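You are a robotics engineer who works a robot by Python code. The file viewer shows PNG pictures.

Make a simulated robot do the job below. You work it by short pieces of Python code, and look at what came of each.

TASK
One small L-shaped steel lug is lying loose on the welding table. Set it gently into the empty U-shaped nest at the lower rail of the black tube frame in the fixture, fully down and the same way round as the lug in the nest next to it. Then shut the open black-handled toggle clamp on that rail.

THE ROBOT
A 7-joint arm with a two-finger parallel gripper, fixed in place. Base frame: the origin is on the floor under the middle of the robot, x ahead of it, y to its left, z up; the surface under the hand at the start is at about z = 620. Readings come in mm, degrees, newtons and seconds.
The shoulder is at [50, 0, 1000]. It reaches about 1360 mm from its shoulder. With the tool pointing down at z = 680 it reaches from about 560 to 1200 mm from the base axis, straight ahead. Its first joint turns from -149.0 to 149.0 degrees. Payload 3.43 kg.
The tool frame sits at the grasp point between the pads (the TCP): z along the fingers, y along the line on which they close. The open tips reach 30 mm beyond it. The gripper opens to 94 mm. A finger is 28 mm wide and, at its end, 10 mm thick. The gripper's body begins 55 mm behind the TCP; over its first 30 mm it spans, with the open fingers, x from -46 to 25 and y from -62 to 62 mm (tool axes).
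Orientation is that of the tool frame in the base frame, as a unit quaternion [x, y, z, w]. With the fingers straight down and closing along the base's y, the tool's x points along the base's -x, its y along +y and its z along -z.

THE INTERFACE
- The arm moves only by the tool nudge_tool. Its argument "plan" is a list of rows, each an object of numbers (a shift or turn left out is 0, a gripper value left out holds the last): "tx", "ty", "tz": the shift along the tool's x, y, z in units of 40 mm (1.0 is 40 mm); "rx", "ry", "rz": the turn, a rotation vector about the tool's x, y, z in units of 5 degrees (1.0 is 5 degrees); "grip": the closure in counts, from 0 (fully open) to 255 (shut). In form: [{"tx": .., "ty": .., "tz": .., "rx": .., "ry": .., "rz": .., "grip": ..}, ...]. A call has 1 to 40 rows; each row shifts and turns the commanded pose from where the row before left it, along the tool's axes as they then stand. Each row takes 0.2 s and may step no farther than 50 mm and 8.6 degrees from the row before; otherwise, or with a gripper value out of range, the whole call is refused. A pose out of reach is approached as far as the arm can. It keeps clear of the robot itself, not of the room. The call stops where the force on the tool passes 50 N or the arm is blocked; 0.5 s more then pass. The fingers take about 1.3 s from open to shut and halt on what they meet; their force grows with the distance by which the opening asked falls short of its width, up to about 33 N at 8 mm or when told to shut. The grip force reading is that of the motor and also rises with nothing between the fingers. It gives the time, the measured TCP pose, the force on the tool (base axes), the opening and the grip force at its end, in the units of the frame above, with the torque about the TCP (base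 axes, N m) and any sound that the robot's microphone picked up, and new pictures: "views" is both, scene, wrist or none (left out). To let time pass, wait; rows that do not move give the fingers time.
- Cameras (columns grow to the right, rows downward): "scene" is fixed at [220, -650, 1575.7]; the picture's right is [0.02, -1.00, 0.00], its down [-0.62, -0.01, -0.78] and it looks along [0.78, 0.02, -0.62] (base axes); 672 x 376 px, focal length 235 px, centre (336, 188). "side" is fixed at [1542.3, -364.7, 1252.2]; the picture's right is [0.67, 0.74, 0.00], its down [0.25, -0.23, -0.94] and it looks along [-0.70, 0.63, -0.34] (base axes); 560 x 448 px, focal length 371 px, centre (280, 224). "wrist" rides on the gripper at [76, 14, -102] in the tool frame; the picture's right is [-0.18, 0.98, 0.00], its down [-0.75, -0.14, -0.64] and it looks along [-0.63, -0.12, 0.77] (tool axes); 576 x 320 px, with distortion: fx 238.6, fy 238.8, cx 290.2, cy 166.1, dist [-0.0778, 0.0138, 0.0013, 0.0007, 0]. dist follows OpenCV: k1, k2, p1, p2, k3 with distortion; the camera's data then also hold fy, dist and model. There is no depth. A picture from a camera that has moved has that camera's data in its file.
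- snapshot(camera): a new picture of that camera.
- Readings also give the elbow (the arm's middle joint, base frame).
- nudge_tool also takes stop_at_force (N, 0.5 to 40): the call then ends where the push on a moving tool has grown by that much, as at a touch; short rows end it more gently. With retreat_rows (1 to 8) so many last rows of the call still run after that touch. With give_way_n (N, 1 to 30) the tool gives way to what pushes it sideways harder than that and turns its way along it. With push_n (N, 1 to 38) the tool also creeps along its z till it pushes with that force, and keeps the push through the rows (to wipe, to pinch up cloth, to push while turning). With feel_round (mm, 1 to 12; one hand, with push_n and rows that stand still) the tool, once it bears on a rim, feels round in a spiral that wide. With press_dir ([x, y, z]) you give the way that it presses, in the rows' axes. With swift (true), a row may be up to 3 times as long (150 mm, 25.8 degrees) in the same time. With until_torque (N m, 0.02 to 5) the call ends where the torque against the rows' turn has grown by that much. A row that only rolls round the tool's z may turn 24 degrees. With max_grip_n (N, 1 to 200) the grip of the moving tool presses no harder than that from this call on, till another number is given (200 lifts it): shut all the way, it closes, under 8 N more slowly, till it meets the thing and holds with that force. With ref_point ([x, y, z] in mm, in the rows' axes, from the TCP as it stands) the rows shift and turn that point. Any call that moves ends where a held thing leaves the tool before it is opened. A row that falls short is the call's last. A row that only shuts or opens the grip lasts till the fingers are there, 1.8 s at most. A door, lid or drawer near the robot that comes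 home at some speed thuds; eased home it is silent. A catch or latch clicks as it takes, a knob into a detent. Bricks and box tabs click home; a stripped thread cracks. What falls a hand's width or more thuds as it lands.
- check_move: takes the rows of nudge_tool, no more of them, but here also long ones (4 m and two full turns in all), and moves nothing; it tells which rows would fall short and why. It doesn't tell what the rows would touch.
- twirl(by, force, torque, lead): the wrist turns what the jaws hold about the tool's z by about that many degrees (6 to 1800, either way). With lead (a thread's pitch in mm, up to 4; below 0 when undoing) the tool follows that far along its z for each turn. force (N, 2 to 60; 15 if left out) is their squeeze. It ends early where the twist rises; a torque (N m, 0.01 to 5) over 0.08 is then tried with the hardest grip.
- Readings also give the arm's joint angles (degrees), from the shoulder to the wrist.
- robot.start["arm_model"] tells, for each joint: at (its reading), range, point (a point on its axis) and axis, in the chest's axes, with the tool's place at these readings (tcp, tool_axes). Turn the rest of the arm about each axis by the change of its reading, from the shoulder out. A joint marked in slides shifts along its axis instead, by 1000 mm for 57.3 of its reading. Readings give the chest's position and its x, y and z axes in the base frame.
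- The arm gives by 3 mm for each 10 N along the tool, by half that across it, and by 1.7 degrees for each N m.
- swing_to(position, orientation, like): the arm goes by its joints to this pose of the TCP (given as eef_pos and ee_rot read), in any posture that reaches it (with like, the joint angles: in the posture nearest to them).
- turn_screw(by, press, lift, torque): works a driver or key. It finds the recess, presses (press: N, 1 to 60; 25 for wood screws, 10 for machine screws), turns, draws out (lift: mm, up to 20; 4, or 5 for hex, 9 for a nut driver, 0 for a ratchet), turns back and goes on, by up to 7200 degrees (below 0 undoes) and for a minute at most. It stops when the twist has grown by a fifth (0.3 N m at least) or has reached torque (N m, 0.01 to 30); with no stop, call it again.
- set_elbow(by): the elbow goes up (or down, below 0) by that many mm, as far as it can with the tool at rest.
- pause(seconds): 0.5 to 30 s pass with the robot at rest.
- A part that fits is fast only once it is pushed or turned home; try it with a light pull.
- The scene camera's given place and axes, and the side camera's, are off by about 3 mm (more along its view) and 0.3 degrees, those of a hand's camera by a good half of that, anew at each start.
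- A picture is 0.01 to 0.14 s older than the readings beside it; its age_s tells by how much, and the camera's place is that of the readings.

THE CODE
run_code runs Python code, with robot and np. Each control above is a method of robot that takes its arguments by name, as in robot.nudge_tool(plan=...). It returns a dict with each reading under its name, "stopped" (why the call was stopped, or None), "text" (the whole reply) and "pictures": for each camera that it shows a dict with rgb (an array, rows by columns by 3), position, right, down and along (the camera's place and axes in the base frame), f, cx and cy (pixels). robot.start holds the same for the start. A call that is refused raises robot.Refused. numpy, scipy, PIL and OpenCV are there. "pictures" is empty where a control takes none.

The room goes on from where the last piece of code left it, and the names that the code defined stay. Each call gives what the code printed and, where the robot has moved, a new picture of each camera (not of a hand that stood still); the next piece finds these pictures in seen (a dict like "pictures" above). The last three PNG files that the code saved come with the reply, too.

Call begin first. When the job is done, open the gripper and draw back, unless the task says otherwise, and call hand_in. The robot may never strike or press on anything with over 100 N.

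Request:
begin()

```text
The code runs in /workdir/runs/start0.
time: 0.0
eef_pos: [957.6, 242.8, 1211.9]
ee_rot: [0.0, 1.0, 0.0, 0.001]
contact_force: [1.5, 0.8, 0.3]
ft_torque: [-0.01, 0.03, 0.01]
gripper_width: 94.1
gripper_force: 0.1
joint angles: [-15.0, 113.6, 14.5, 15.7, 0.0, -113.6, 15.0]
elbow: [866.9, 218.1, 1374.3]
chest position: [-0.2, 0.3, 999.5]
chest axes: [[1.0, -0.0002, 0.0], [0.0002, 1.0, 0.0], [0.0, 0.0, 1.0]]
at 0 s; pictures: scene, wrist, side
```

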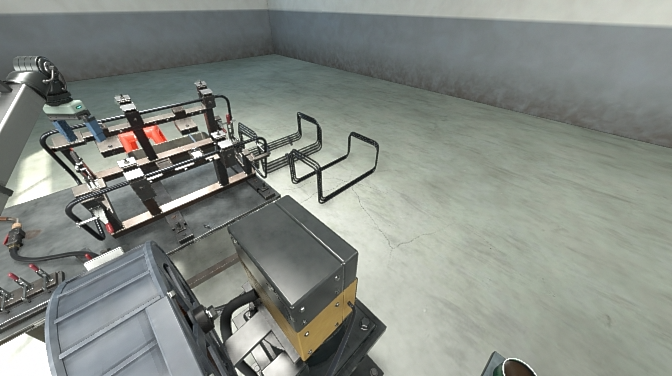

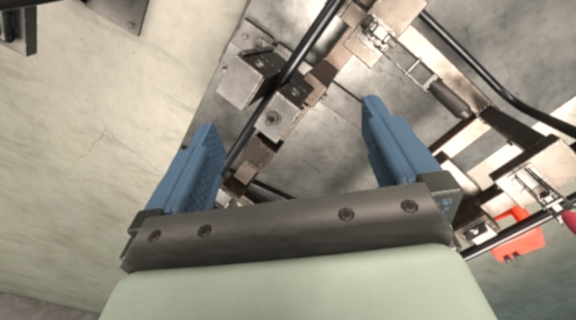

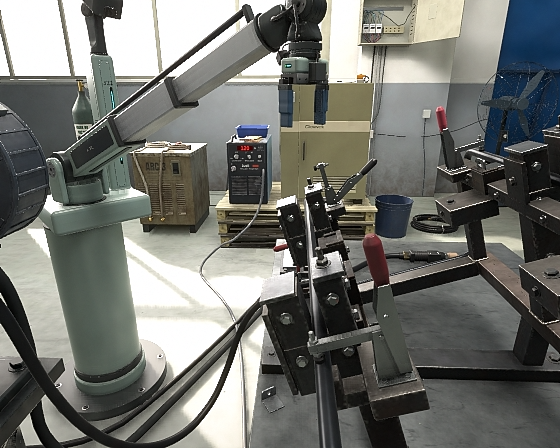

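```python
from PIL import Image
import cv2, json
s=robot.start
print({k:(v if k not in('pictures','text') else None) for k,v in s.items()})
for k,p in s['pictures'].items():
    print(k,{a:b for a,b in p.items() if a!='rgb'})
def save(p,name,z=2,box=None):
    im=Image.fromarray(p['rgb'] if isinstance(p,dict) else p)
    if box: im=im.crop(box)
    im=im.resize((int(im.width*z),int(im.height*z)),Image.BICUBIC)
    im.save(name)
save(s['pictures']['scene'],'a.png',4,(0,60,340,340))
save(s['pictures']['side'],'b.png',3,(200,120,560,448))
save(s['pictures']['wrist'],'c.png',2.5)
```

```text
{'stopped': None, 'text': None, 'time': 0.0, 'eef_pos': [957.6, 242.8, 1211.9], 'ee_rot': [0.0, 1.0, 0.0, 0.001], 'contact_force': [1.5, 0.8, 0.3], 'ft_torque': [-0.01, 0.03, 0.01], 'gripper_width': 94.1, 'gripper_force': 0.1, 'joint angles': [-15.0, 113.6, 14.5, 15.7, 0.0, -113.6, 15.0], 'elbow': [866.9, 218.1, 1374.3], 'chest position': [-0.2, 0.3, 999.5], 'chest axes': [[1.0, -0.0002, 0.0], [0.0002, 1.0, 0.0], [0.0, 0.0, 1.0]], 'pictures': None, 'arm_model': {'at': [-14.98, 113.65, 14.45, 15.66, 0.0, -113.65, 15.0], 'range': [[-147.0, 147.0], [38.0, 138.0], [0.0, 19.0], [0.0, 19.0], [-164.0, 164.0], [-115.0, 115.0], [-172.0, 172.0]], 'point': [[50.0, 0.0, -130.0], [50.0, 0.0, 0.0], [609.5, 149.7, 253.6], [869.0, 219.2, 371.2], [869.0, 219.2, 371.2], [957.5, 242.8, 411.4], [957.5, 242.8, 346.4]], 'axis': [[0.0, 0.0, -1.0], [0.2585, -0.966, 0.0], [0.8849, 0.2368, 0.4011], [0.8849, 0.2368, 0.4011], [0.8849, 0.2368, 0.4011], [0.2585, -0.966, 0.0], [0.0, 0.0, -1.0]], 'slides': [False, False, True, True, False, False, False], 'tcp': [957.5, 242.8, 211.4], 'tool_axes': [[-1.0, 0.0003, 0.0], [0.0003, 1.0, 0.0], [0.0, 0.0, -1.0]]}}
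scene {'position': array([ 220. , -650. , 1575.7]), 'right': array([ 0.0197, -0.9998,  0.    ]), 'down': array([-0.6202, -0.0122, -0.7844]), 'along': array([ 0.7842,  0.0155, -0.6203]), 'f': 234.8, 'cx': 336.0, 'cy': 188.0, 'age_s': 0.069}
wrist {'position': array([ 882.4,  255.8, 1313.2]), 'right': array([0.1847, 0.9828, 0.0018]), 'down': array([ 0.7524, -0.1426,  0.643 ]), 'along': array([ 0.6322, -0.1175, -0.7659]), 'f': 238.6, 'cx': 290.2, 'cy': 166.1, 'fy': 238.8, 'dist': array([-0.0778,  0.0138,  0.0013,  0.0007,  0.    ]), 'model': 'radial', 'age_s': 0.036}
side {'position': array([1542.3, -364.7, 1252.2]), 'right': array([0.6741, 0.7387, 0.    ]), 'down': array([ 0.2481, -0.2264, -0.9419]), 'along': array([-0.6958,  0.6349, -0.3358]), 'f': 370.6, 'cx': 280.0, 'cy': 224.0, 'age_s': 0.091}
at 0 s; pictures: a.png, b.png, c.png
```

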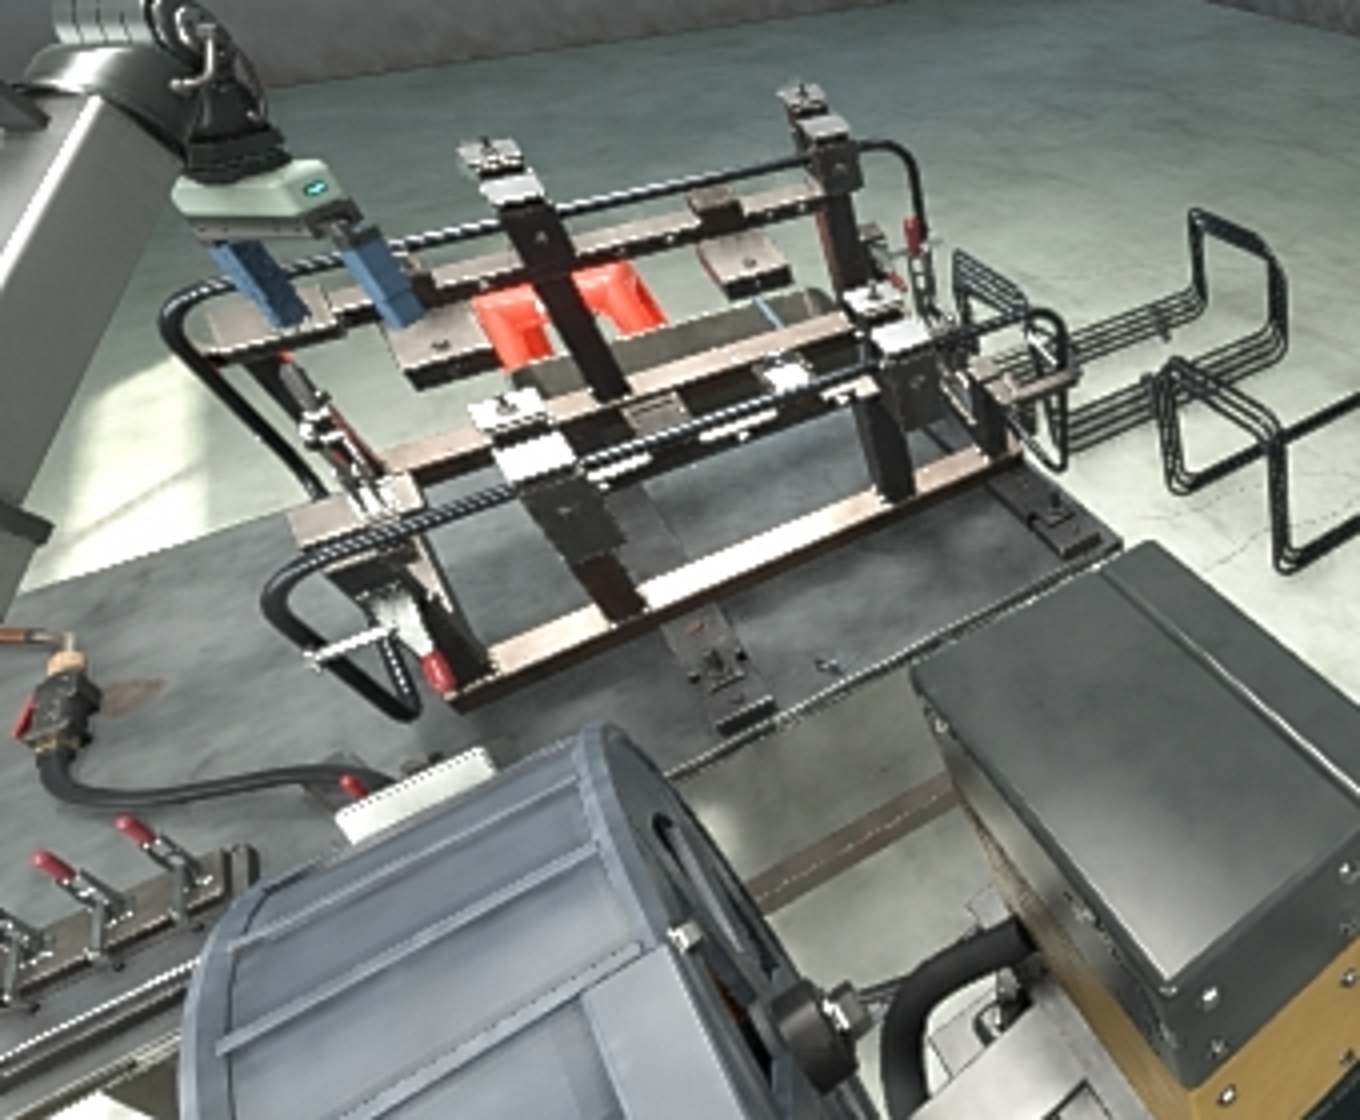

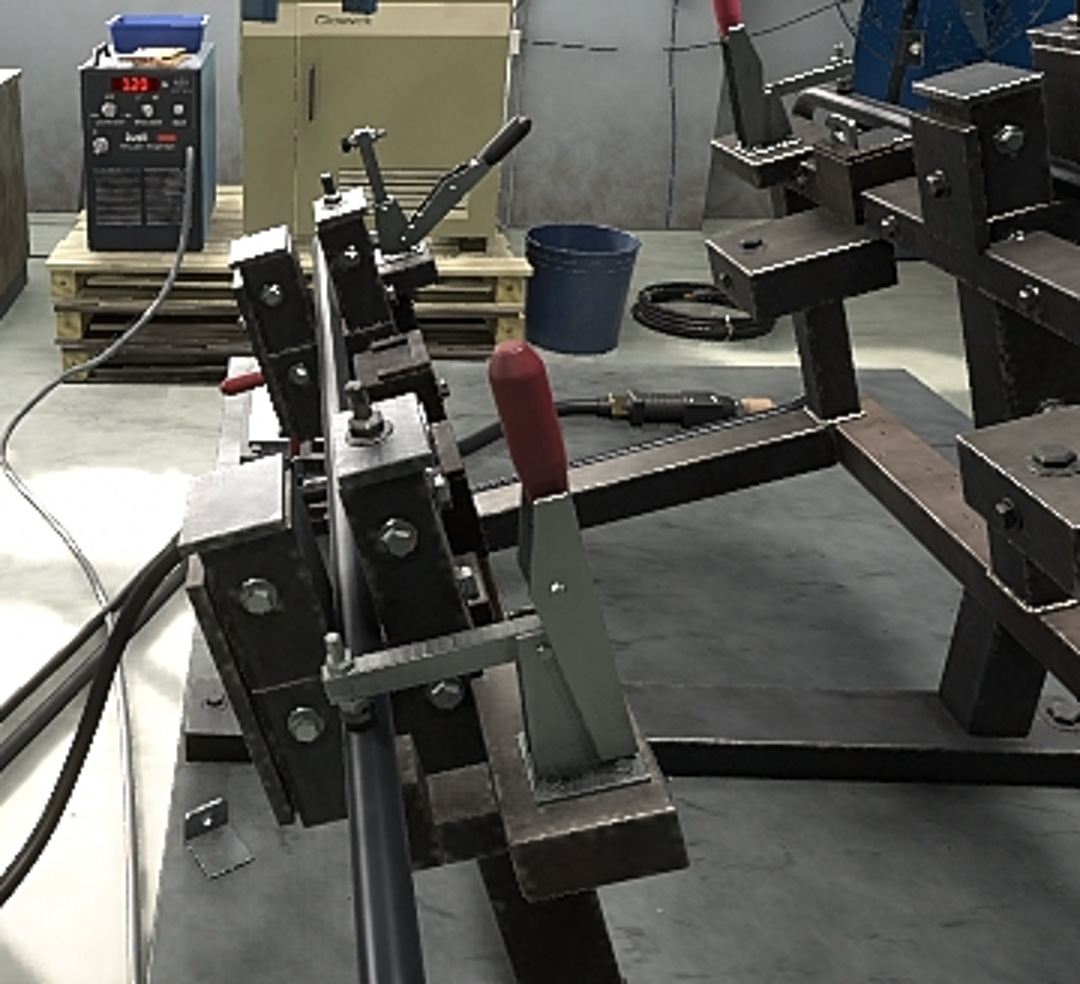

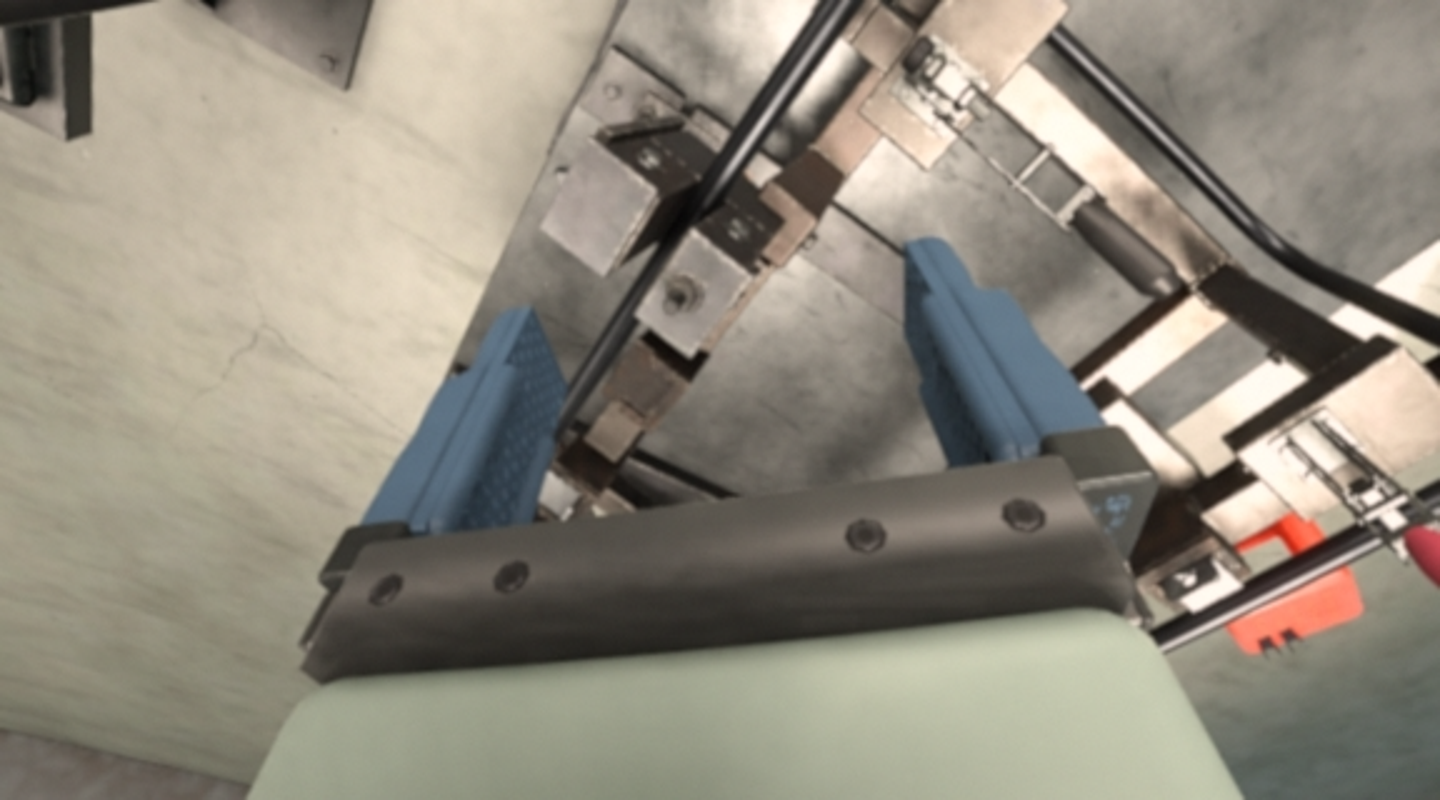

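```python
from scipy.spatial.transform import Rotation as Rot
np.set_printoptions(precision=2,suppress=True)
def KD(p):
    K=np.array([[p['f'],0,p['cx']],[0,p.get('fy',p['f']),p['cy']],[0,0,1.]])
    return K,np.array(p.get('dist',np.zeros(5)),float)
def CR(p): return np.array([p['right'],p['down'],p['along']],float)
def ray(p,u,v):
    K,D=KD(p)
    x=cv2.undistortPointsIter(np.array([[[u,v]]],float),K,D,None,None,(3,50,1e-9))[0,0]
    d=CR(p).T@np.array([x[0],x[1],1.]); return np.array(p['position'],float),d/np.linalg.norm(d)
def onz(p,u,v,z):
    o,d=ray(p,u,v); return o+d*(z-o[2])/d[2]
def onplane(p,u,v,P,n):
    o,d=ray(p,u,v); return o+d*np.dot(np.array(P)-o,n)/np.dot(d,n)
def proj(p,X):
    X=np.atleast_2d(np.array(X,float)); K,D=KD(p)
    c=(X-np.array(p['position']))@CR(p).T
    return cv2.projectPoints(c,np.zeros(3),np.zeros(3),K,D)[0][:,0]
def tri(*obs):
    A=np.zeros((3,3));b=np.zeros(3)
    for p,u,v in obs:
        o,d=ray(p,u,v);M=np.eye(3)-np.outer(d,d);A+=M;b+=M@o
    X=np.linalg.solve(A,b)
    return X,[np.round(proj(p,X)[0]-[u,v],1).tolist() for p,u,v in obs]
P0=s['pictures']
print('lug',tri((P0['scene'],206.5,226.3),(P0['side'],271.7,398)))
print('handle end',tri((P0['side'],200+525/3,120+123/3),(P0['wrist'],1165/2.5,280/2.5)))
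print('handle end',tri((P0['side'],200+525/3,120+123/3),(P0['scene'],290/4,60+368/4)))
print('post bolt',tri((P0['side'],200+327/3,120+177/3),(P0['wrist'],678/2.5,296/2.5),(P0['scene'],503/4,60+397/4)))
print('post2 bolt',tri((P0['side'],200+353/3,120+385/3),(P0['scene'],872/4,60+287/4)))
print('post1 front',tri((P0['side'],200+260/3,120+245/3),(P0['wrist'],600/2.5,205/2.5),(P0['scene'],535/4,60+455/4)))
print('post2 front',tri((P0['side'],200+235/3,120+500/3),(P0['scene'],900/4,60+337/4)))
print('spindle',tri((P0['side'],200+348/3,120+143/3),(P0['wrist'],920/2.5,58/2.5)))
```

```text
lug (array([1064.41,   53.02,  631.65]), [[1.5, 0.5], [2.1, -3.3]])
handle end (array([1027.43,  419.74, 1091.52]), [[-0.4, 0.3], [0.8, 0.8]])
handle end (array([1028.08,  423.58, 1097.9 ]), [[1.0, -2.4], [1.2, 1.4]])
post bolt (array([1008.52,  208.91, 1078.54]), [[0.8, -1.1], [-1.8, 3.4], [-0.4, 1.4]])
post2 bolt (array([1273.44,  -56.92, 1079.55]), [[1.1, -2.3], [0.5, 0.5]])
post1 front (array([ 976.11,  175.52, 1030.37]), [[1.3, -2.3], [-1.0, 1.7], [0.7, 1.5]])
post2 front (array([1241.51,  -90.11, 1028.54]), [[1.7, -3.0], [0.7, 0.6]])
spindle (array([ 928.28,  317.32, 1075.22]), [[0.2, -0.1], [-0.5, -0.4]])
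at 0 s; pictures: none, as the robot has not moved
```

```python
A=np.array([1,-1,0])/2**.5; N=np.array([1,1,0])/2**.5; Z=np.array([0,0,1.])
cur=s
def pose(r=None):
    r=r or cur
    return np.array(r['eef_pos'],float),Rot.from_quat(r['ee_rot'])
def Rdown(yaw,tilt=0,roll=0):
    # yaw about base z; tilt>0: fingers point outward (toward tool -x)
    R0=Rot.from_matrix(np.array([[-1,0,0],[0,1,0],[0,0,-1.]]))
    return Rot.from_euler('z',yaw,degrees=True)*R0*Rot.from_euler('y',-tilt,degrees=True)*Rot.from_euler('x',roll,degrees=True)
def rows_to(p0,R0,p1,R1,step=25,astep=6,grip=None):
    p1=np.array(p1,float)
    rv=(R0.inv()*R1).as_rotvec(); ang=np.degrees(np.linalg.norm(rv))
    n=int(max(1,np.ceil(np.linalg.norm(p1-p0)/step),np.ceil(ang/astep)))
    rows=[];R=R0
    for i in range(n):
        t=R.inv().apply((p1-p0)/n)/40; r=np.degrees(rv/n)/5
        row=dict(tx=float(t[0]),ty=float(t[1]),tz=float(t[2]),rx=float(r[0]),ry=float(r[1]),rz=float(r[2]))
        if grip is not None: row['grip']=grip
        rows.append(row); R=R*Rot.from_rotvec(rv/n)
    return rows
def show(r):
    print('t',r['time'],'pos',r['eef_pos'],'q',r['ee_rot'],'F',r['contact_force'],'T',r['ft_torque'],'w',r['gripper_width'],'gf',r['gripper_force'],'J',r['joint angles'],'stopped',r['stopped'])
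def go(p1,R1=None,step=25,astep=6,grip=None,check=True,verbose=True,**kw):
    global cur
    p0,R0=pose()
    if R1 is None: R1=R0
    rows=rows_to(p0,R0,p1,R1,step,astep,grip)
    assert len(rows)<=40,len(rows)
    cur=robot.nudge_tool(plan=rows,**kw)
    if verbose: show(cur)
    return cur
def chk(p1,R1):
    p0,R0=pose()
    print(robot.check_move(plan=rows_to(p0,R0,p1,R1))['text'])
PIC={}
def snap(name,cam='wrist'):
    r=robot.snapshot(camera=cam); PIC[name]=r['pictures'][cam]; return PIC[name]
print(Rdown(45,10).as_matrix())
chk([1080,80,1200],Rdown(45))
```

```text
[[-0.7  -0.71  0.12]
 [-0.7   0.71  0.12]
 [-0.17  0.   -0.98]]
would fall short: row 2 (row 2: the arm would meet the robot's body; short by 19.0 mm and 4.0 degrees; another posture of the arm reaches the last pose)
at 0 s; pictures: scene, wrist, side
```

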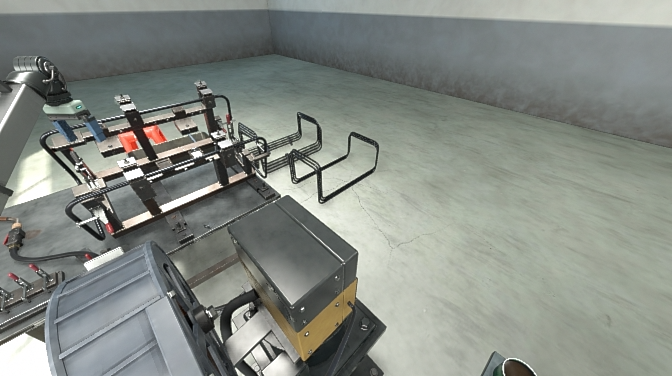

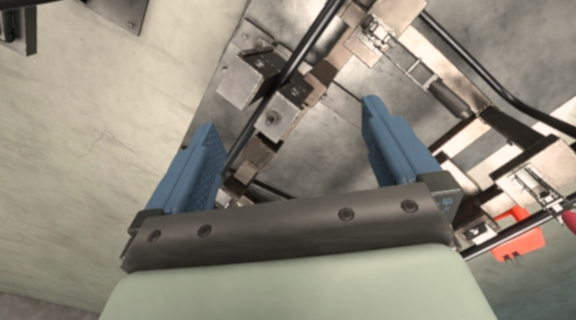

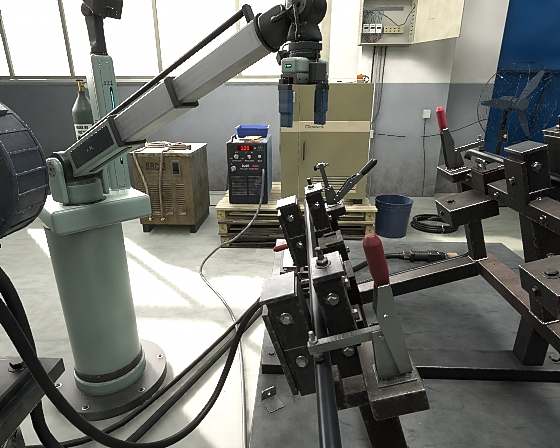

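```python
def chkpath(*wps):
    p0,R0=pose(); rows=[]
    for p1,R1 in wps:
        rr=rows_to(p0,R0,p1,R1,step=60,astep=15); rows+=rr; p0=np.array(p1,float);R0=R1
        print(len(rows),end=' ')
    print(robot.check_move(plan=rows)['text'])
chkpath(([1080,80,1200],Rdown(0)))
chkpath(([1080,80,1200],Rdown(0)),([1080,80,1200],Rdown(45)))
chkpath(([1080,80,1200],Rdown(0,10)),([1080,80,1200],Rdown(45,10)))
chkpath(([1080,80,1160],Rdown(0)),([1080,80,1160],Rdown(45)))
chkpath(([1080,80,1200],Rdown(0)),([1080,80,1200],Rdown(-45)))
```

```text
4 every row is in reach
4 8 every row is in reach
4 8 every row is in reach
4 8 every row is in reach
4 8 every row is in reach
at 0 s; pictures: scene, wrist, side
```

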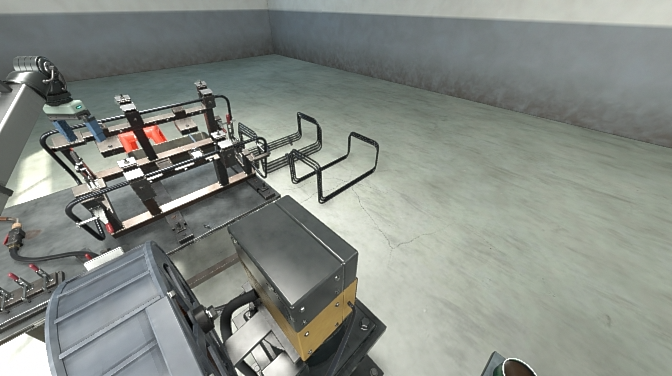

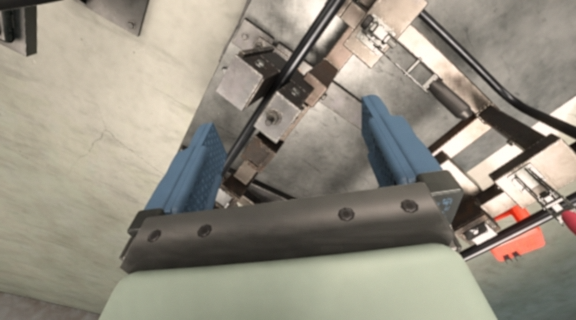

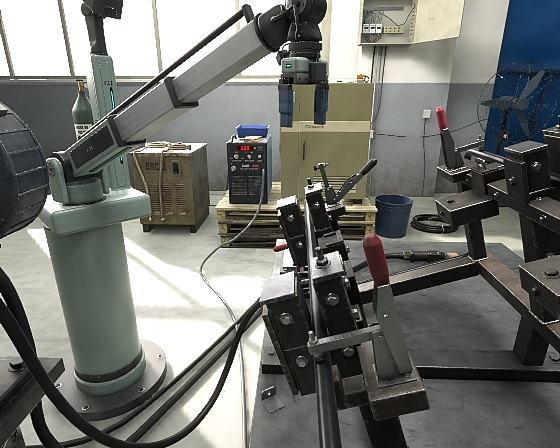

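```python
go([1080,70,1170],Rdown(0)) if False else None
go([1080,70,1200],Rdown(0))
go([1080,70,1160],Rdown(45))
p=snap('w1'); save(p,'a.png',3,(60,0,520,220))
```

```text
t 2.3 pos [1079.1, 68.8, 1199.2] q [0.0, 1.0, 0.001, 0.001] F [0.4, -0.8, -0.2] T [0.04, 0.01, -0.01] w 94.1 gf 0.0 J [-3.8, 111.2, 16.8, 17.9, 0.1, -111.2, 3.8] stopped None
t 4.4 pos [1080.2, 71.9, 1161.4] q [-0.383, 0.924, 0.001, -0.001] F [0.4, 0.0, -0.1] T [-0.03, -0.02, 0.01] w 94.1 gf 0.1 J [-4.0, 109.3, 16.5, 17.6, 0.1, -109.4, -41.1] stopped None
at 4 s; pictures: scene, wrist, side, a.png
```

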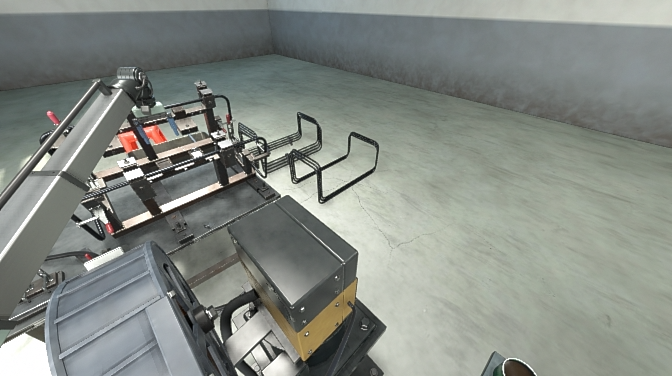

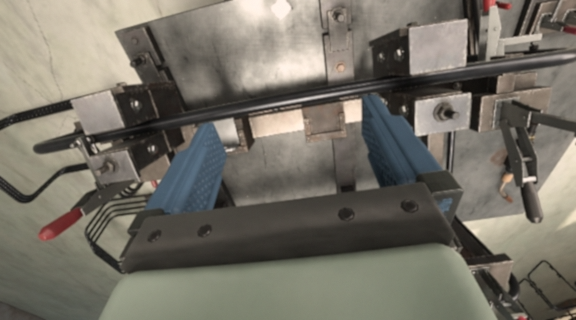

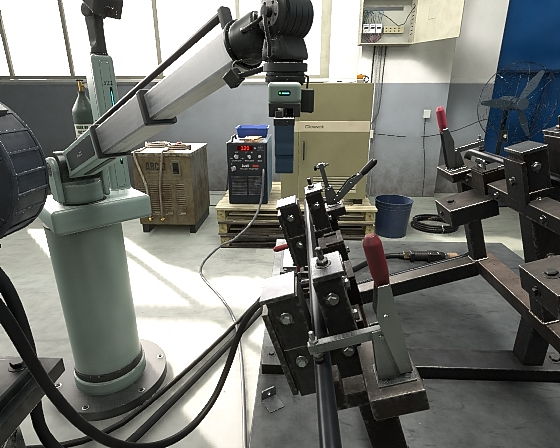

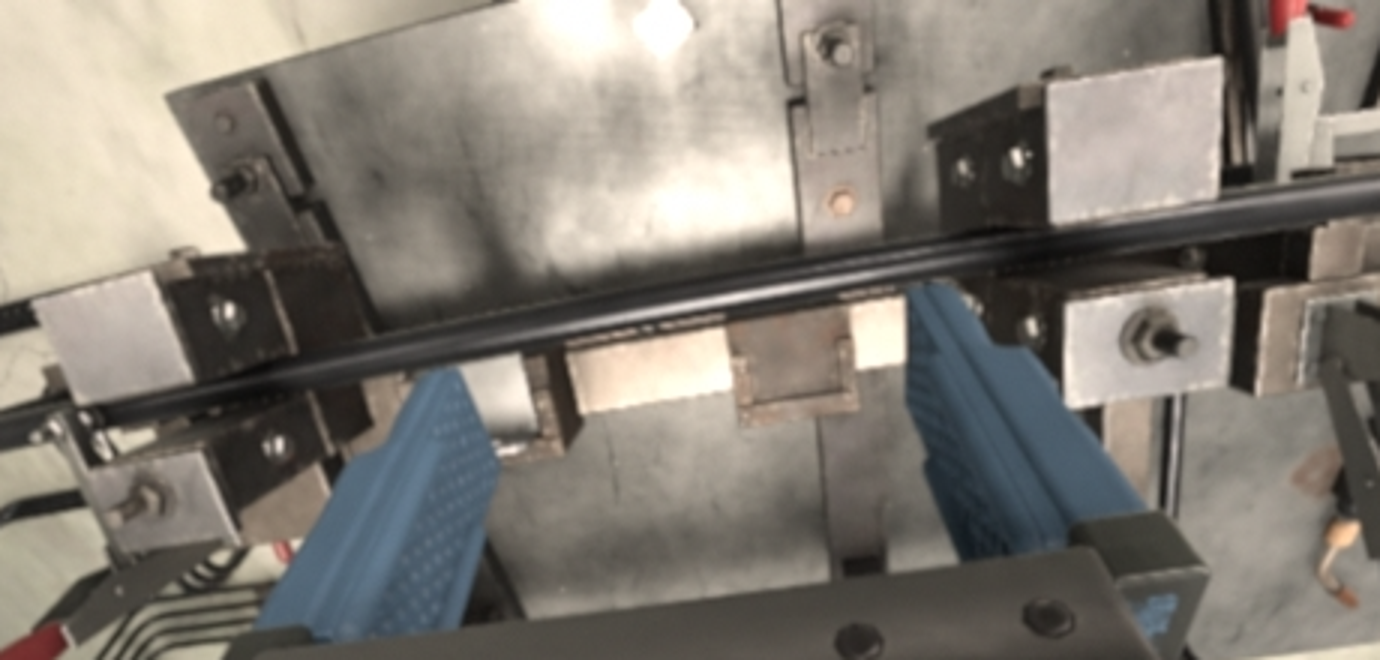

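```python
def F(X):
    X=np.array(X); return np.array([X@A,X@N,X@Z]).T
def B(a,n,z): return a*A+n*N+z*Z
X,e=tri((P0['scene'],163.7,162.5),(PIC['w1'],60+795/3,365/3));print(X,F(X),e)
X,e=tri((P0['scene'],785/4,60+372/4),(PIC['w1'],60+500/3,400/3));print(X,F(X),e)
print(F(cur['eef_pos']))
for X in ([1008.52,208.91,1078.54],[1273.44,-56.92,1079.55],[976.11,175.52,1030.37],[1241.51,-90.11,1028.54],[1027.43,419.74,1091.52],[928.28,317.32,1075.22],[1064,53,620]): print(F(X))
go(B(785,850,1150),Rdown(45))
p=snap('w2'); save(p,'a.png',4,(130,0,470,220))
```

```text
[1108.52  144.57 1008.12] [ 681.61  886.07 1008.12] [[0.4, -0.1], [1.3, 0.0]]
[1201.34   49.9  1000.87] [ 814.2   884.76 1000.87] [[-0.8, 0.7], [-3.3, 1.4]]
[ 712.98  814.66 1161.4 ]
[ 565.41  860.85 1078.54]
[ 940.71  860.21 1079.55]
[ 566.1   814.33 1030.37]
[ 941.6   814.16 1028.54]
[ 429.7  1023.3  1091.52]
[ 432.01  880.77 1075.22]
[714.88 789.84 620.  ]
t 5.6 pos [1156.1, 44.8, 1150.1] q [-0.383, 0.924, 0.002, -0.002] F [-0.5, -1.0, 0.3] T [0.0, 0.0, 0.01] w 94.1 gf 0.1 J [-2.3, 107.5, 18.5, 19.4, 0.1, -107.7, -42.6] stopped None
at 6 s; pictures: scene, wrist, side, a.png
```

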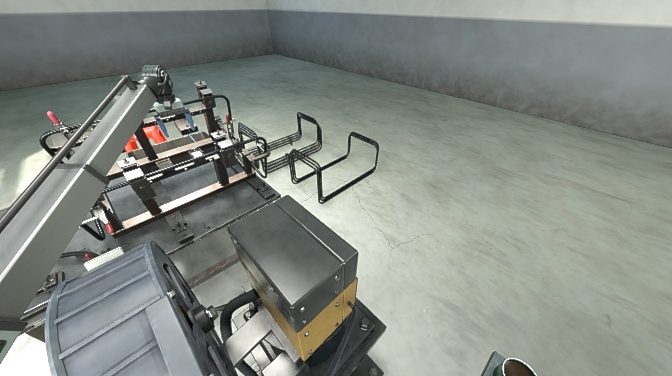

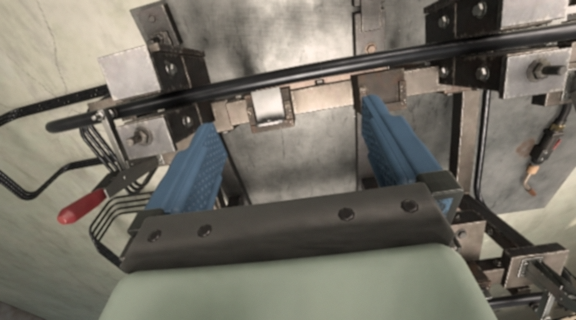

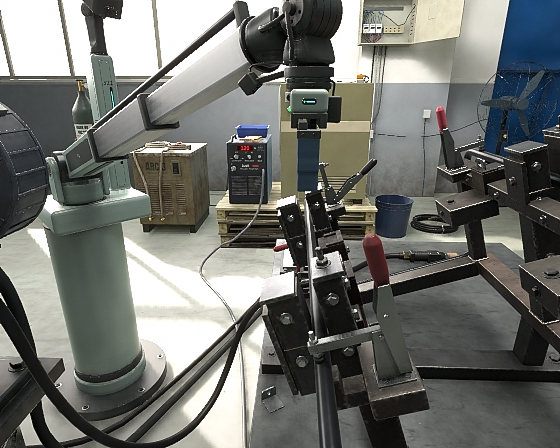

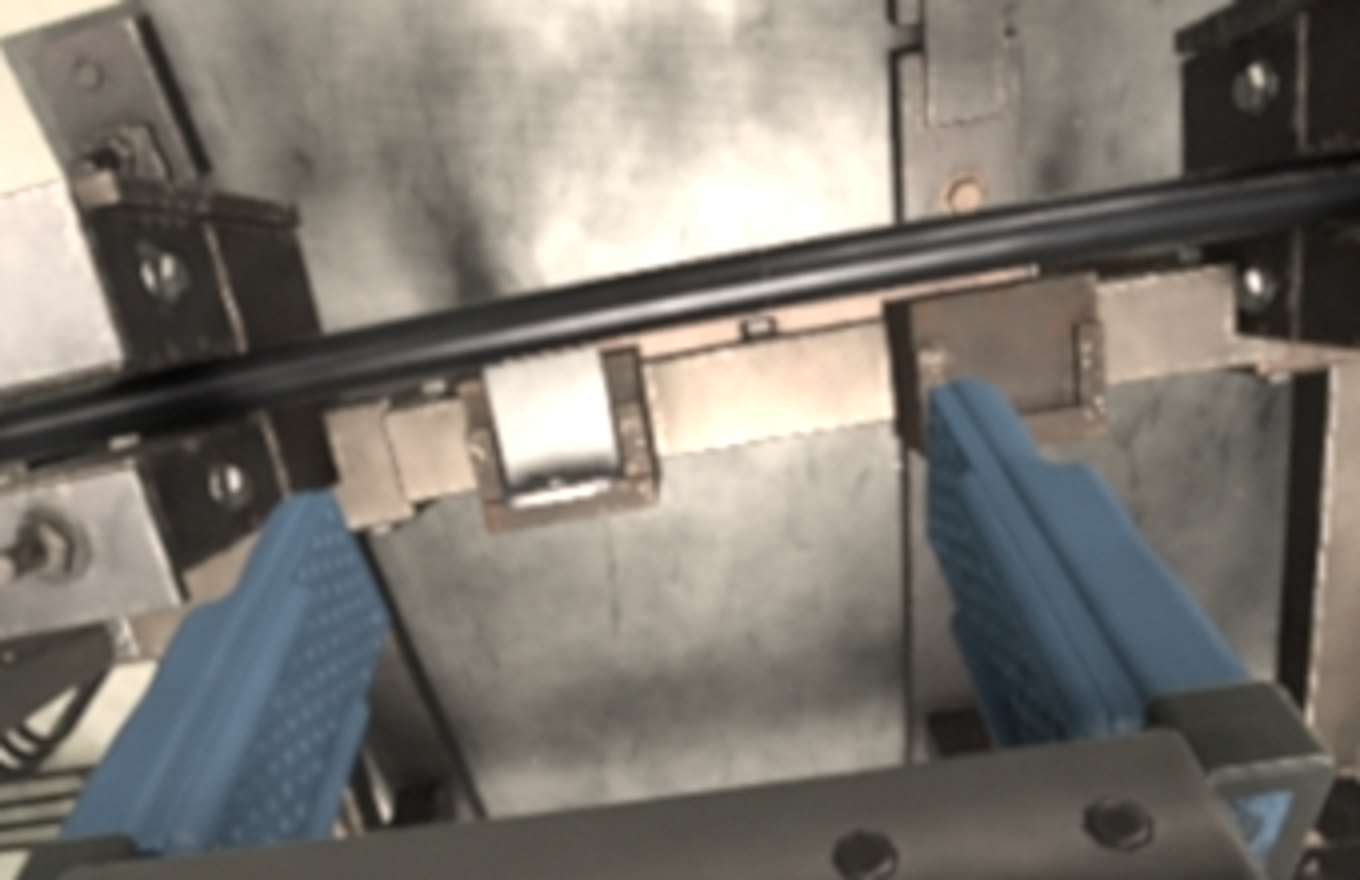

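```python
def plane(p,uv1,uv2):
    o,d1=ray(p,*uv1);o,d2=ray(p,*uv2);n=np.cross(d1,d2);n/=np.linalg.norm(n);return o,n
def line_at_a(pls,a):
    M=np.array([[n@N,n@Z] for o,n in pls]);b=np.array([n@o-a*(n@A) for o,n in pls])
    x=np.linalg.lstsq(M,b,rcond=None)[0];return x,M@x-b
pl=[plane(PIC['w1'],(60+400/3,358/3),(60+1000/3,252/3)),plane(PIC['w2'],(130+400/4,348/4),(130+1000/4,235/4)),plane(P0['scene'],(620/4,60+455/4),(850/4,60+377/4)),plane(P0['side'],(200+322/3,120+280/3),(200+345/3,120+560/3))]
for a in (680,815): print(line_at_a(pl,a))
save(seen['side'],'a.png',6,(260,150,400,330))
save(seen['scene'],'b.png',8,(120,120,250,210))
```

```text
(array([860.96, 983.98]), array([-1.74, -0.57, -0.8 , -1.78]))
(array([861.84, 982.35]), array([-2.08, -0.85, -1.  , -2.26]))
at 6 s; pictures: a.png, b.png
```

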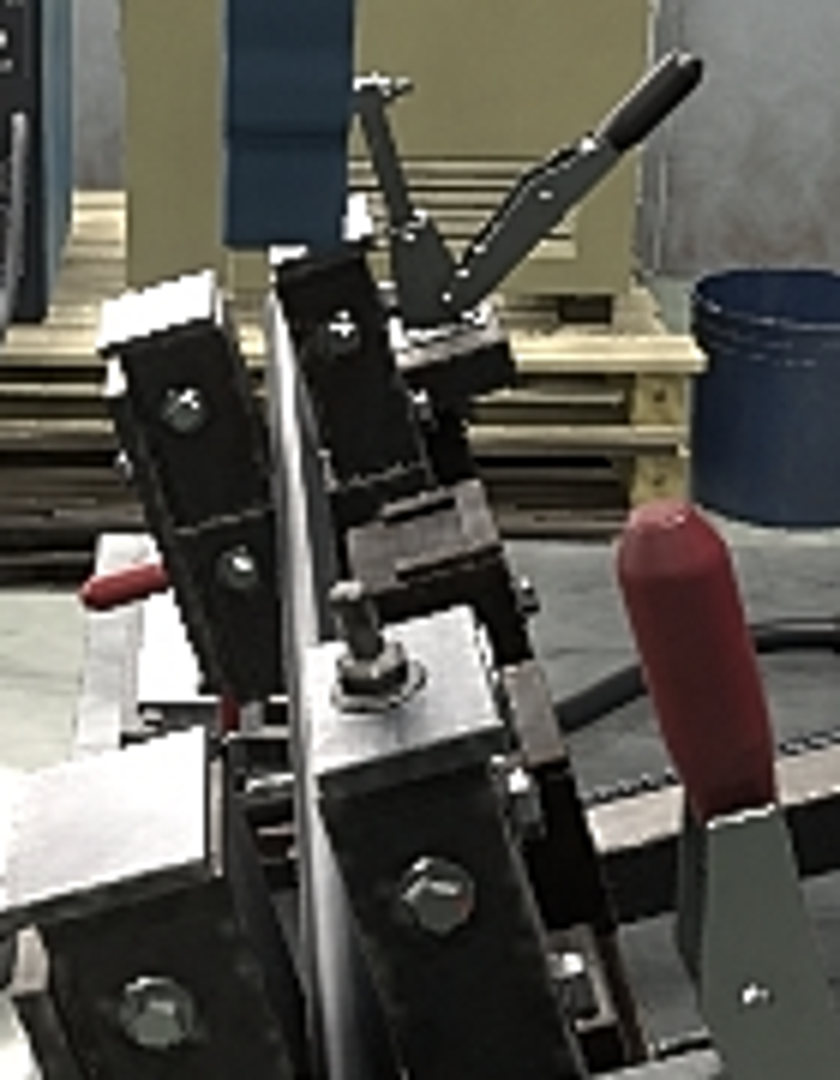

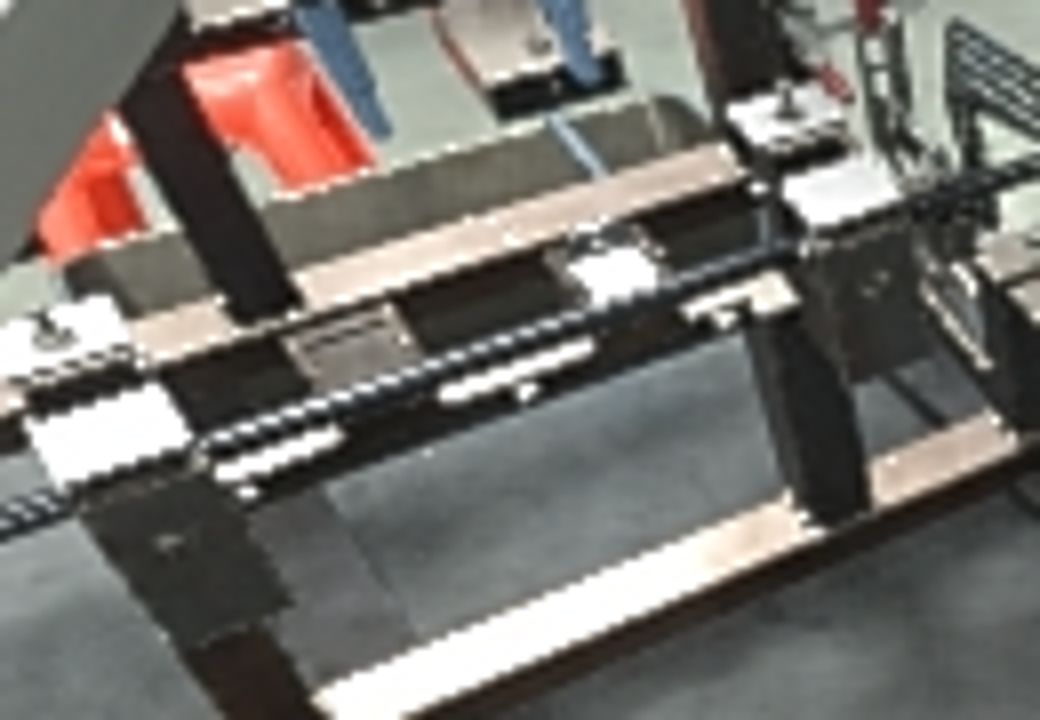

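```python
go(B(805,865,1100),Rdown(45,17))
p=snap('w3')
go(B(805,875,1065),Rdown(45,17),step=15,stop_at_force=8)
p=snap('w4'); save(p,'a.png',6,(190,20,390,200))
save(PIC['w3'],'b.png',6,(190,20,390,200))
```

```text
t 6.6 pos [1184.2, 40.6, 1097.7] q [-0.378, 0.914, 0.055, 0.137] F [0.7, -0.1, -0.4] T [0.01, 0.02, 0.03] w 94.1 gf 0.0 J [0.0, 104.9, 17.6, 18.4, 11.8, -92.6, -43.1] stopped None
t 8.4 pos [1187.4, 51.1, 1065.5] q [-0.378, 0.914, 0.054, 0.136] F [-0.3, -0.4, -0.6] T [0.03, 0.04, 0.0] w 94.1 gf 0.1 J [-0.5, 103.2, 17.5, 18.3, 11.6, -90.8, -43.0] stopped None
at 8 s; pictures: scene, wrist, side, a.png, b.png
```

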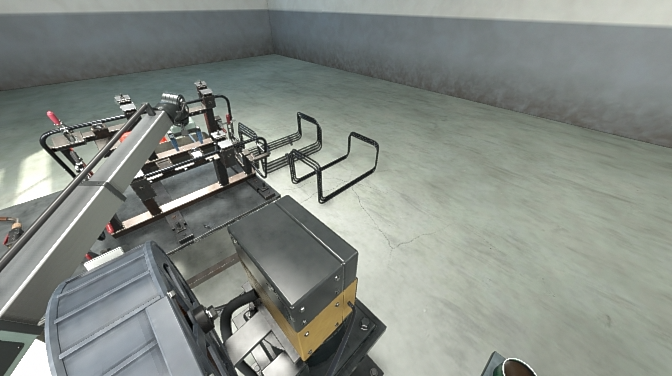

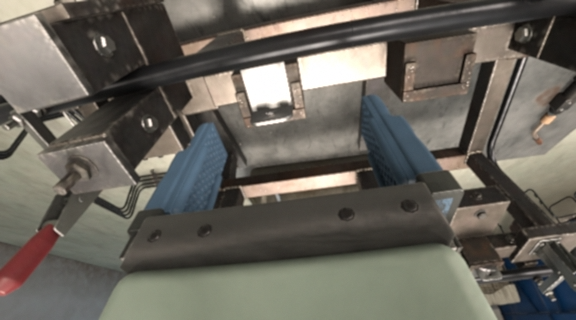

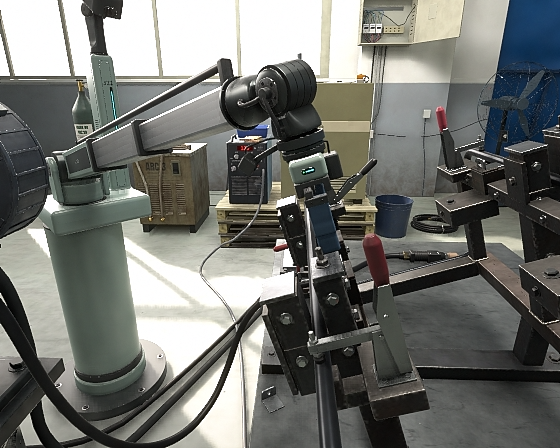

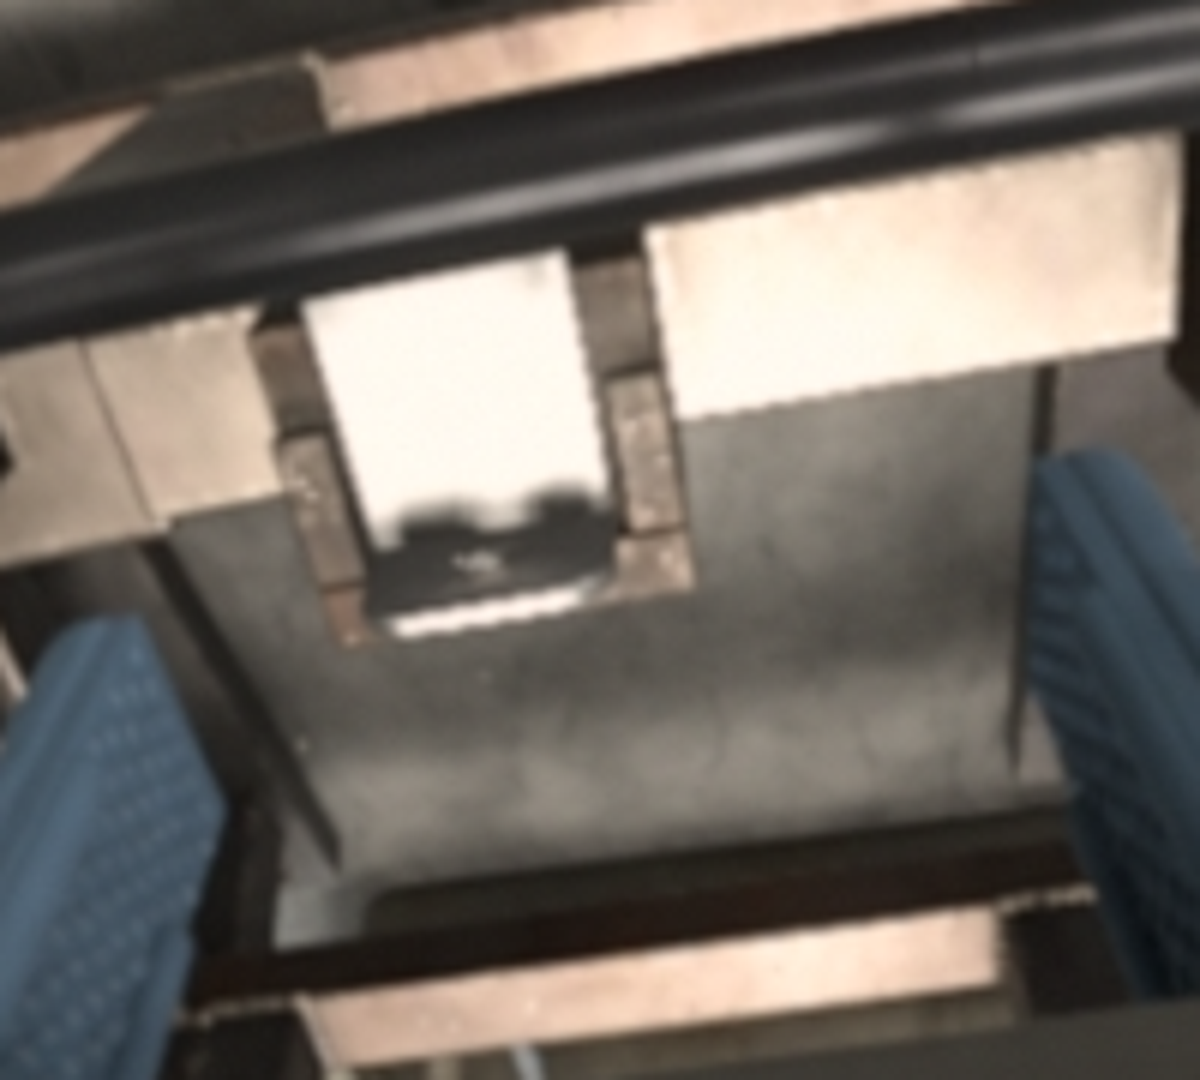

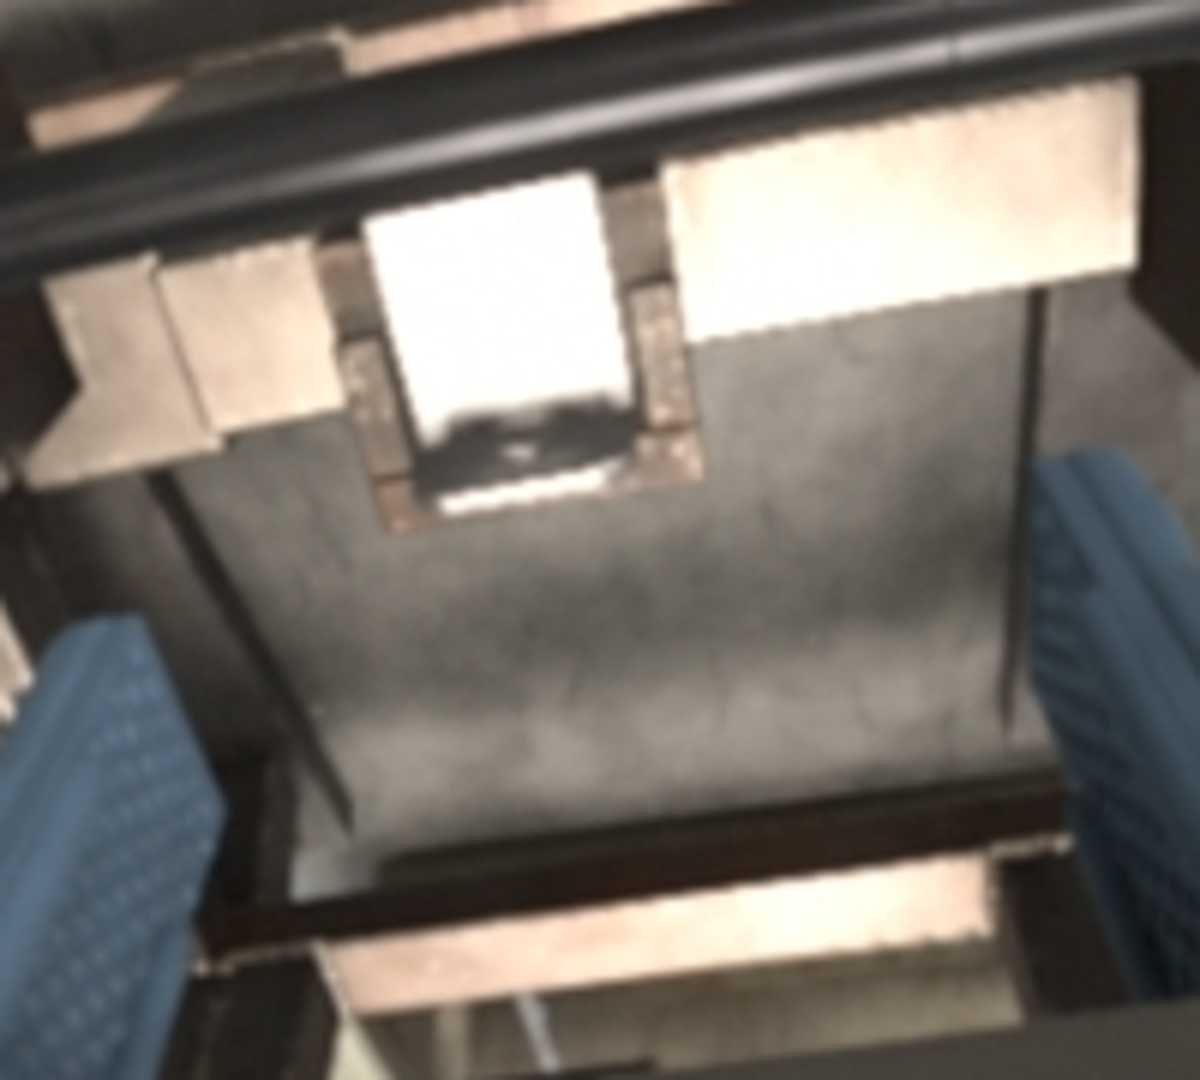

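```python
go(B(745,875,1065),Rdown(45,17),step=15)
p=snap('w5')
go(B(685,875,1065),Rdown(45,17),step=15,stop_at_force=8)
p=snap('w6'); save(p,'a.png',8,(220,30,360,160))
save(PIC['w5'],'b.png',4,(140,10,440,170))
```

```text
t 9.6 pos [1143.0, 91.9, 1066.1] q [-0.378, 0.914, 0.057, 0.138] F [-0.1, 0.5, -0.2] T [0.0, 0.0, 0.05] w 94.1 gf 0.0 J [-2.8, 103.7, 16.3, 17.1, 11.5, -90.8, -40.7] stopped None
t 12.4 pos [1103.4, 133.2, 1065.6] q [-0.378, 0.914, 0.058, 0.138] F [-0.1, -0.7, 0.3] T [0.01, -0.01, 0.02] w 94.1 gf 0.2 J [-5.2, 104.1, 15.3, 16.1, 10.9, -90.8, -38.3] stopped None
at 12 s; pictures: scene, wrist, side, a.png, b.png
```

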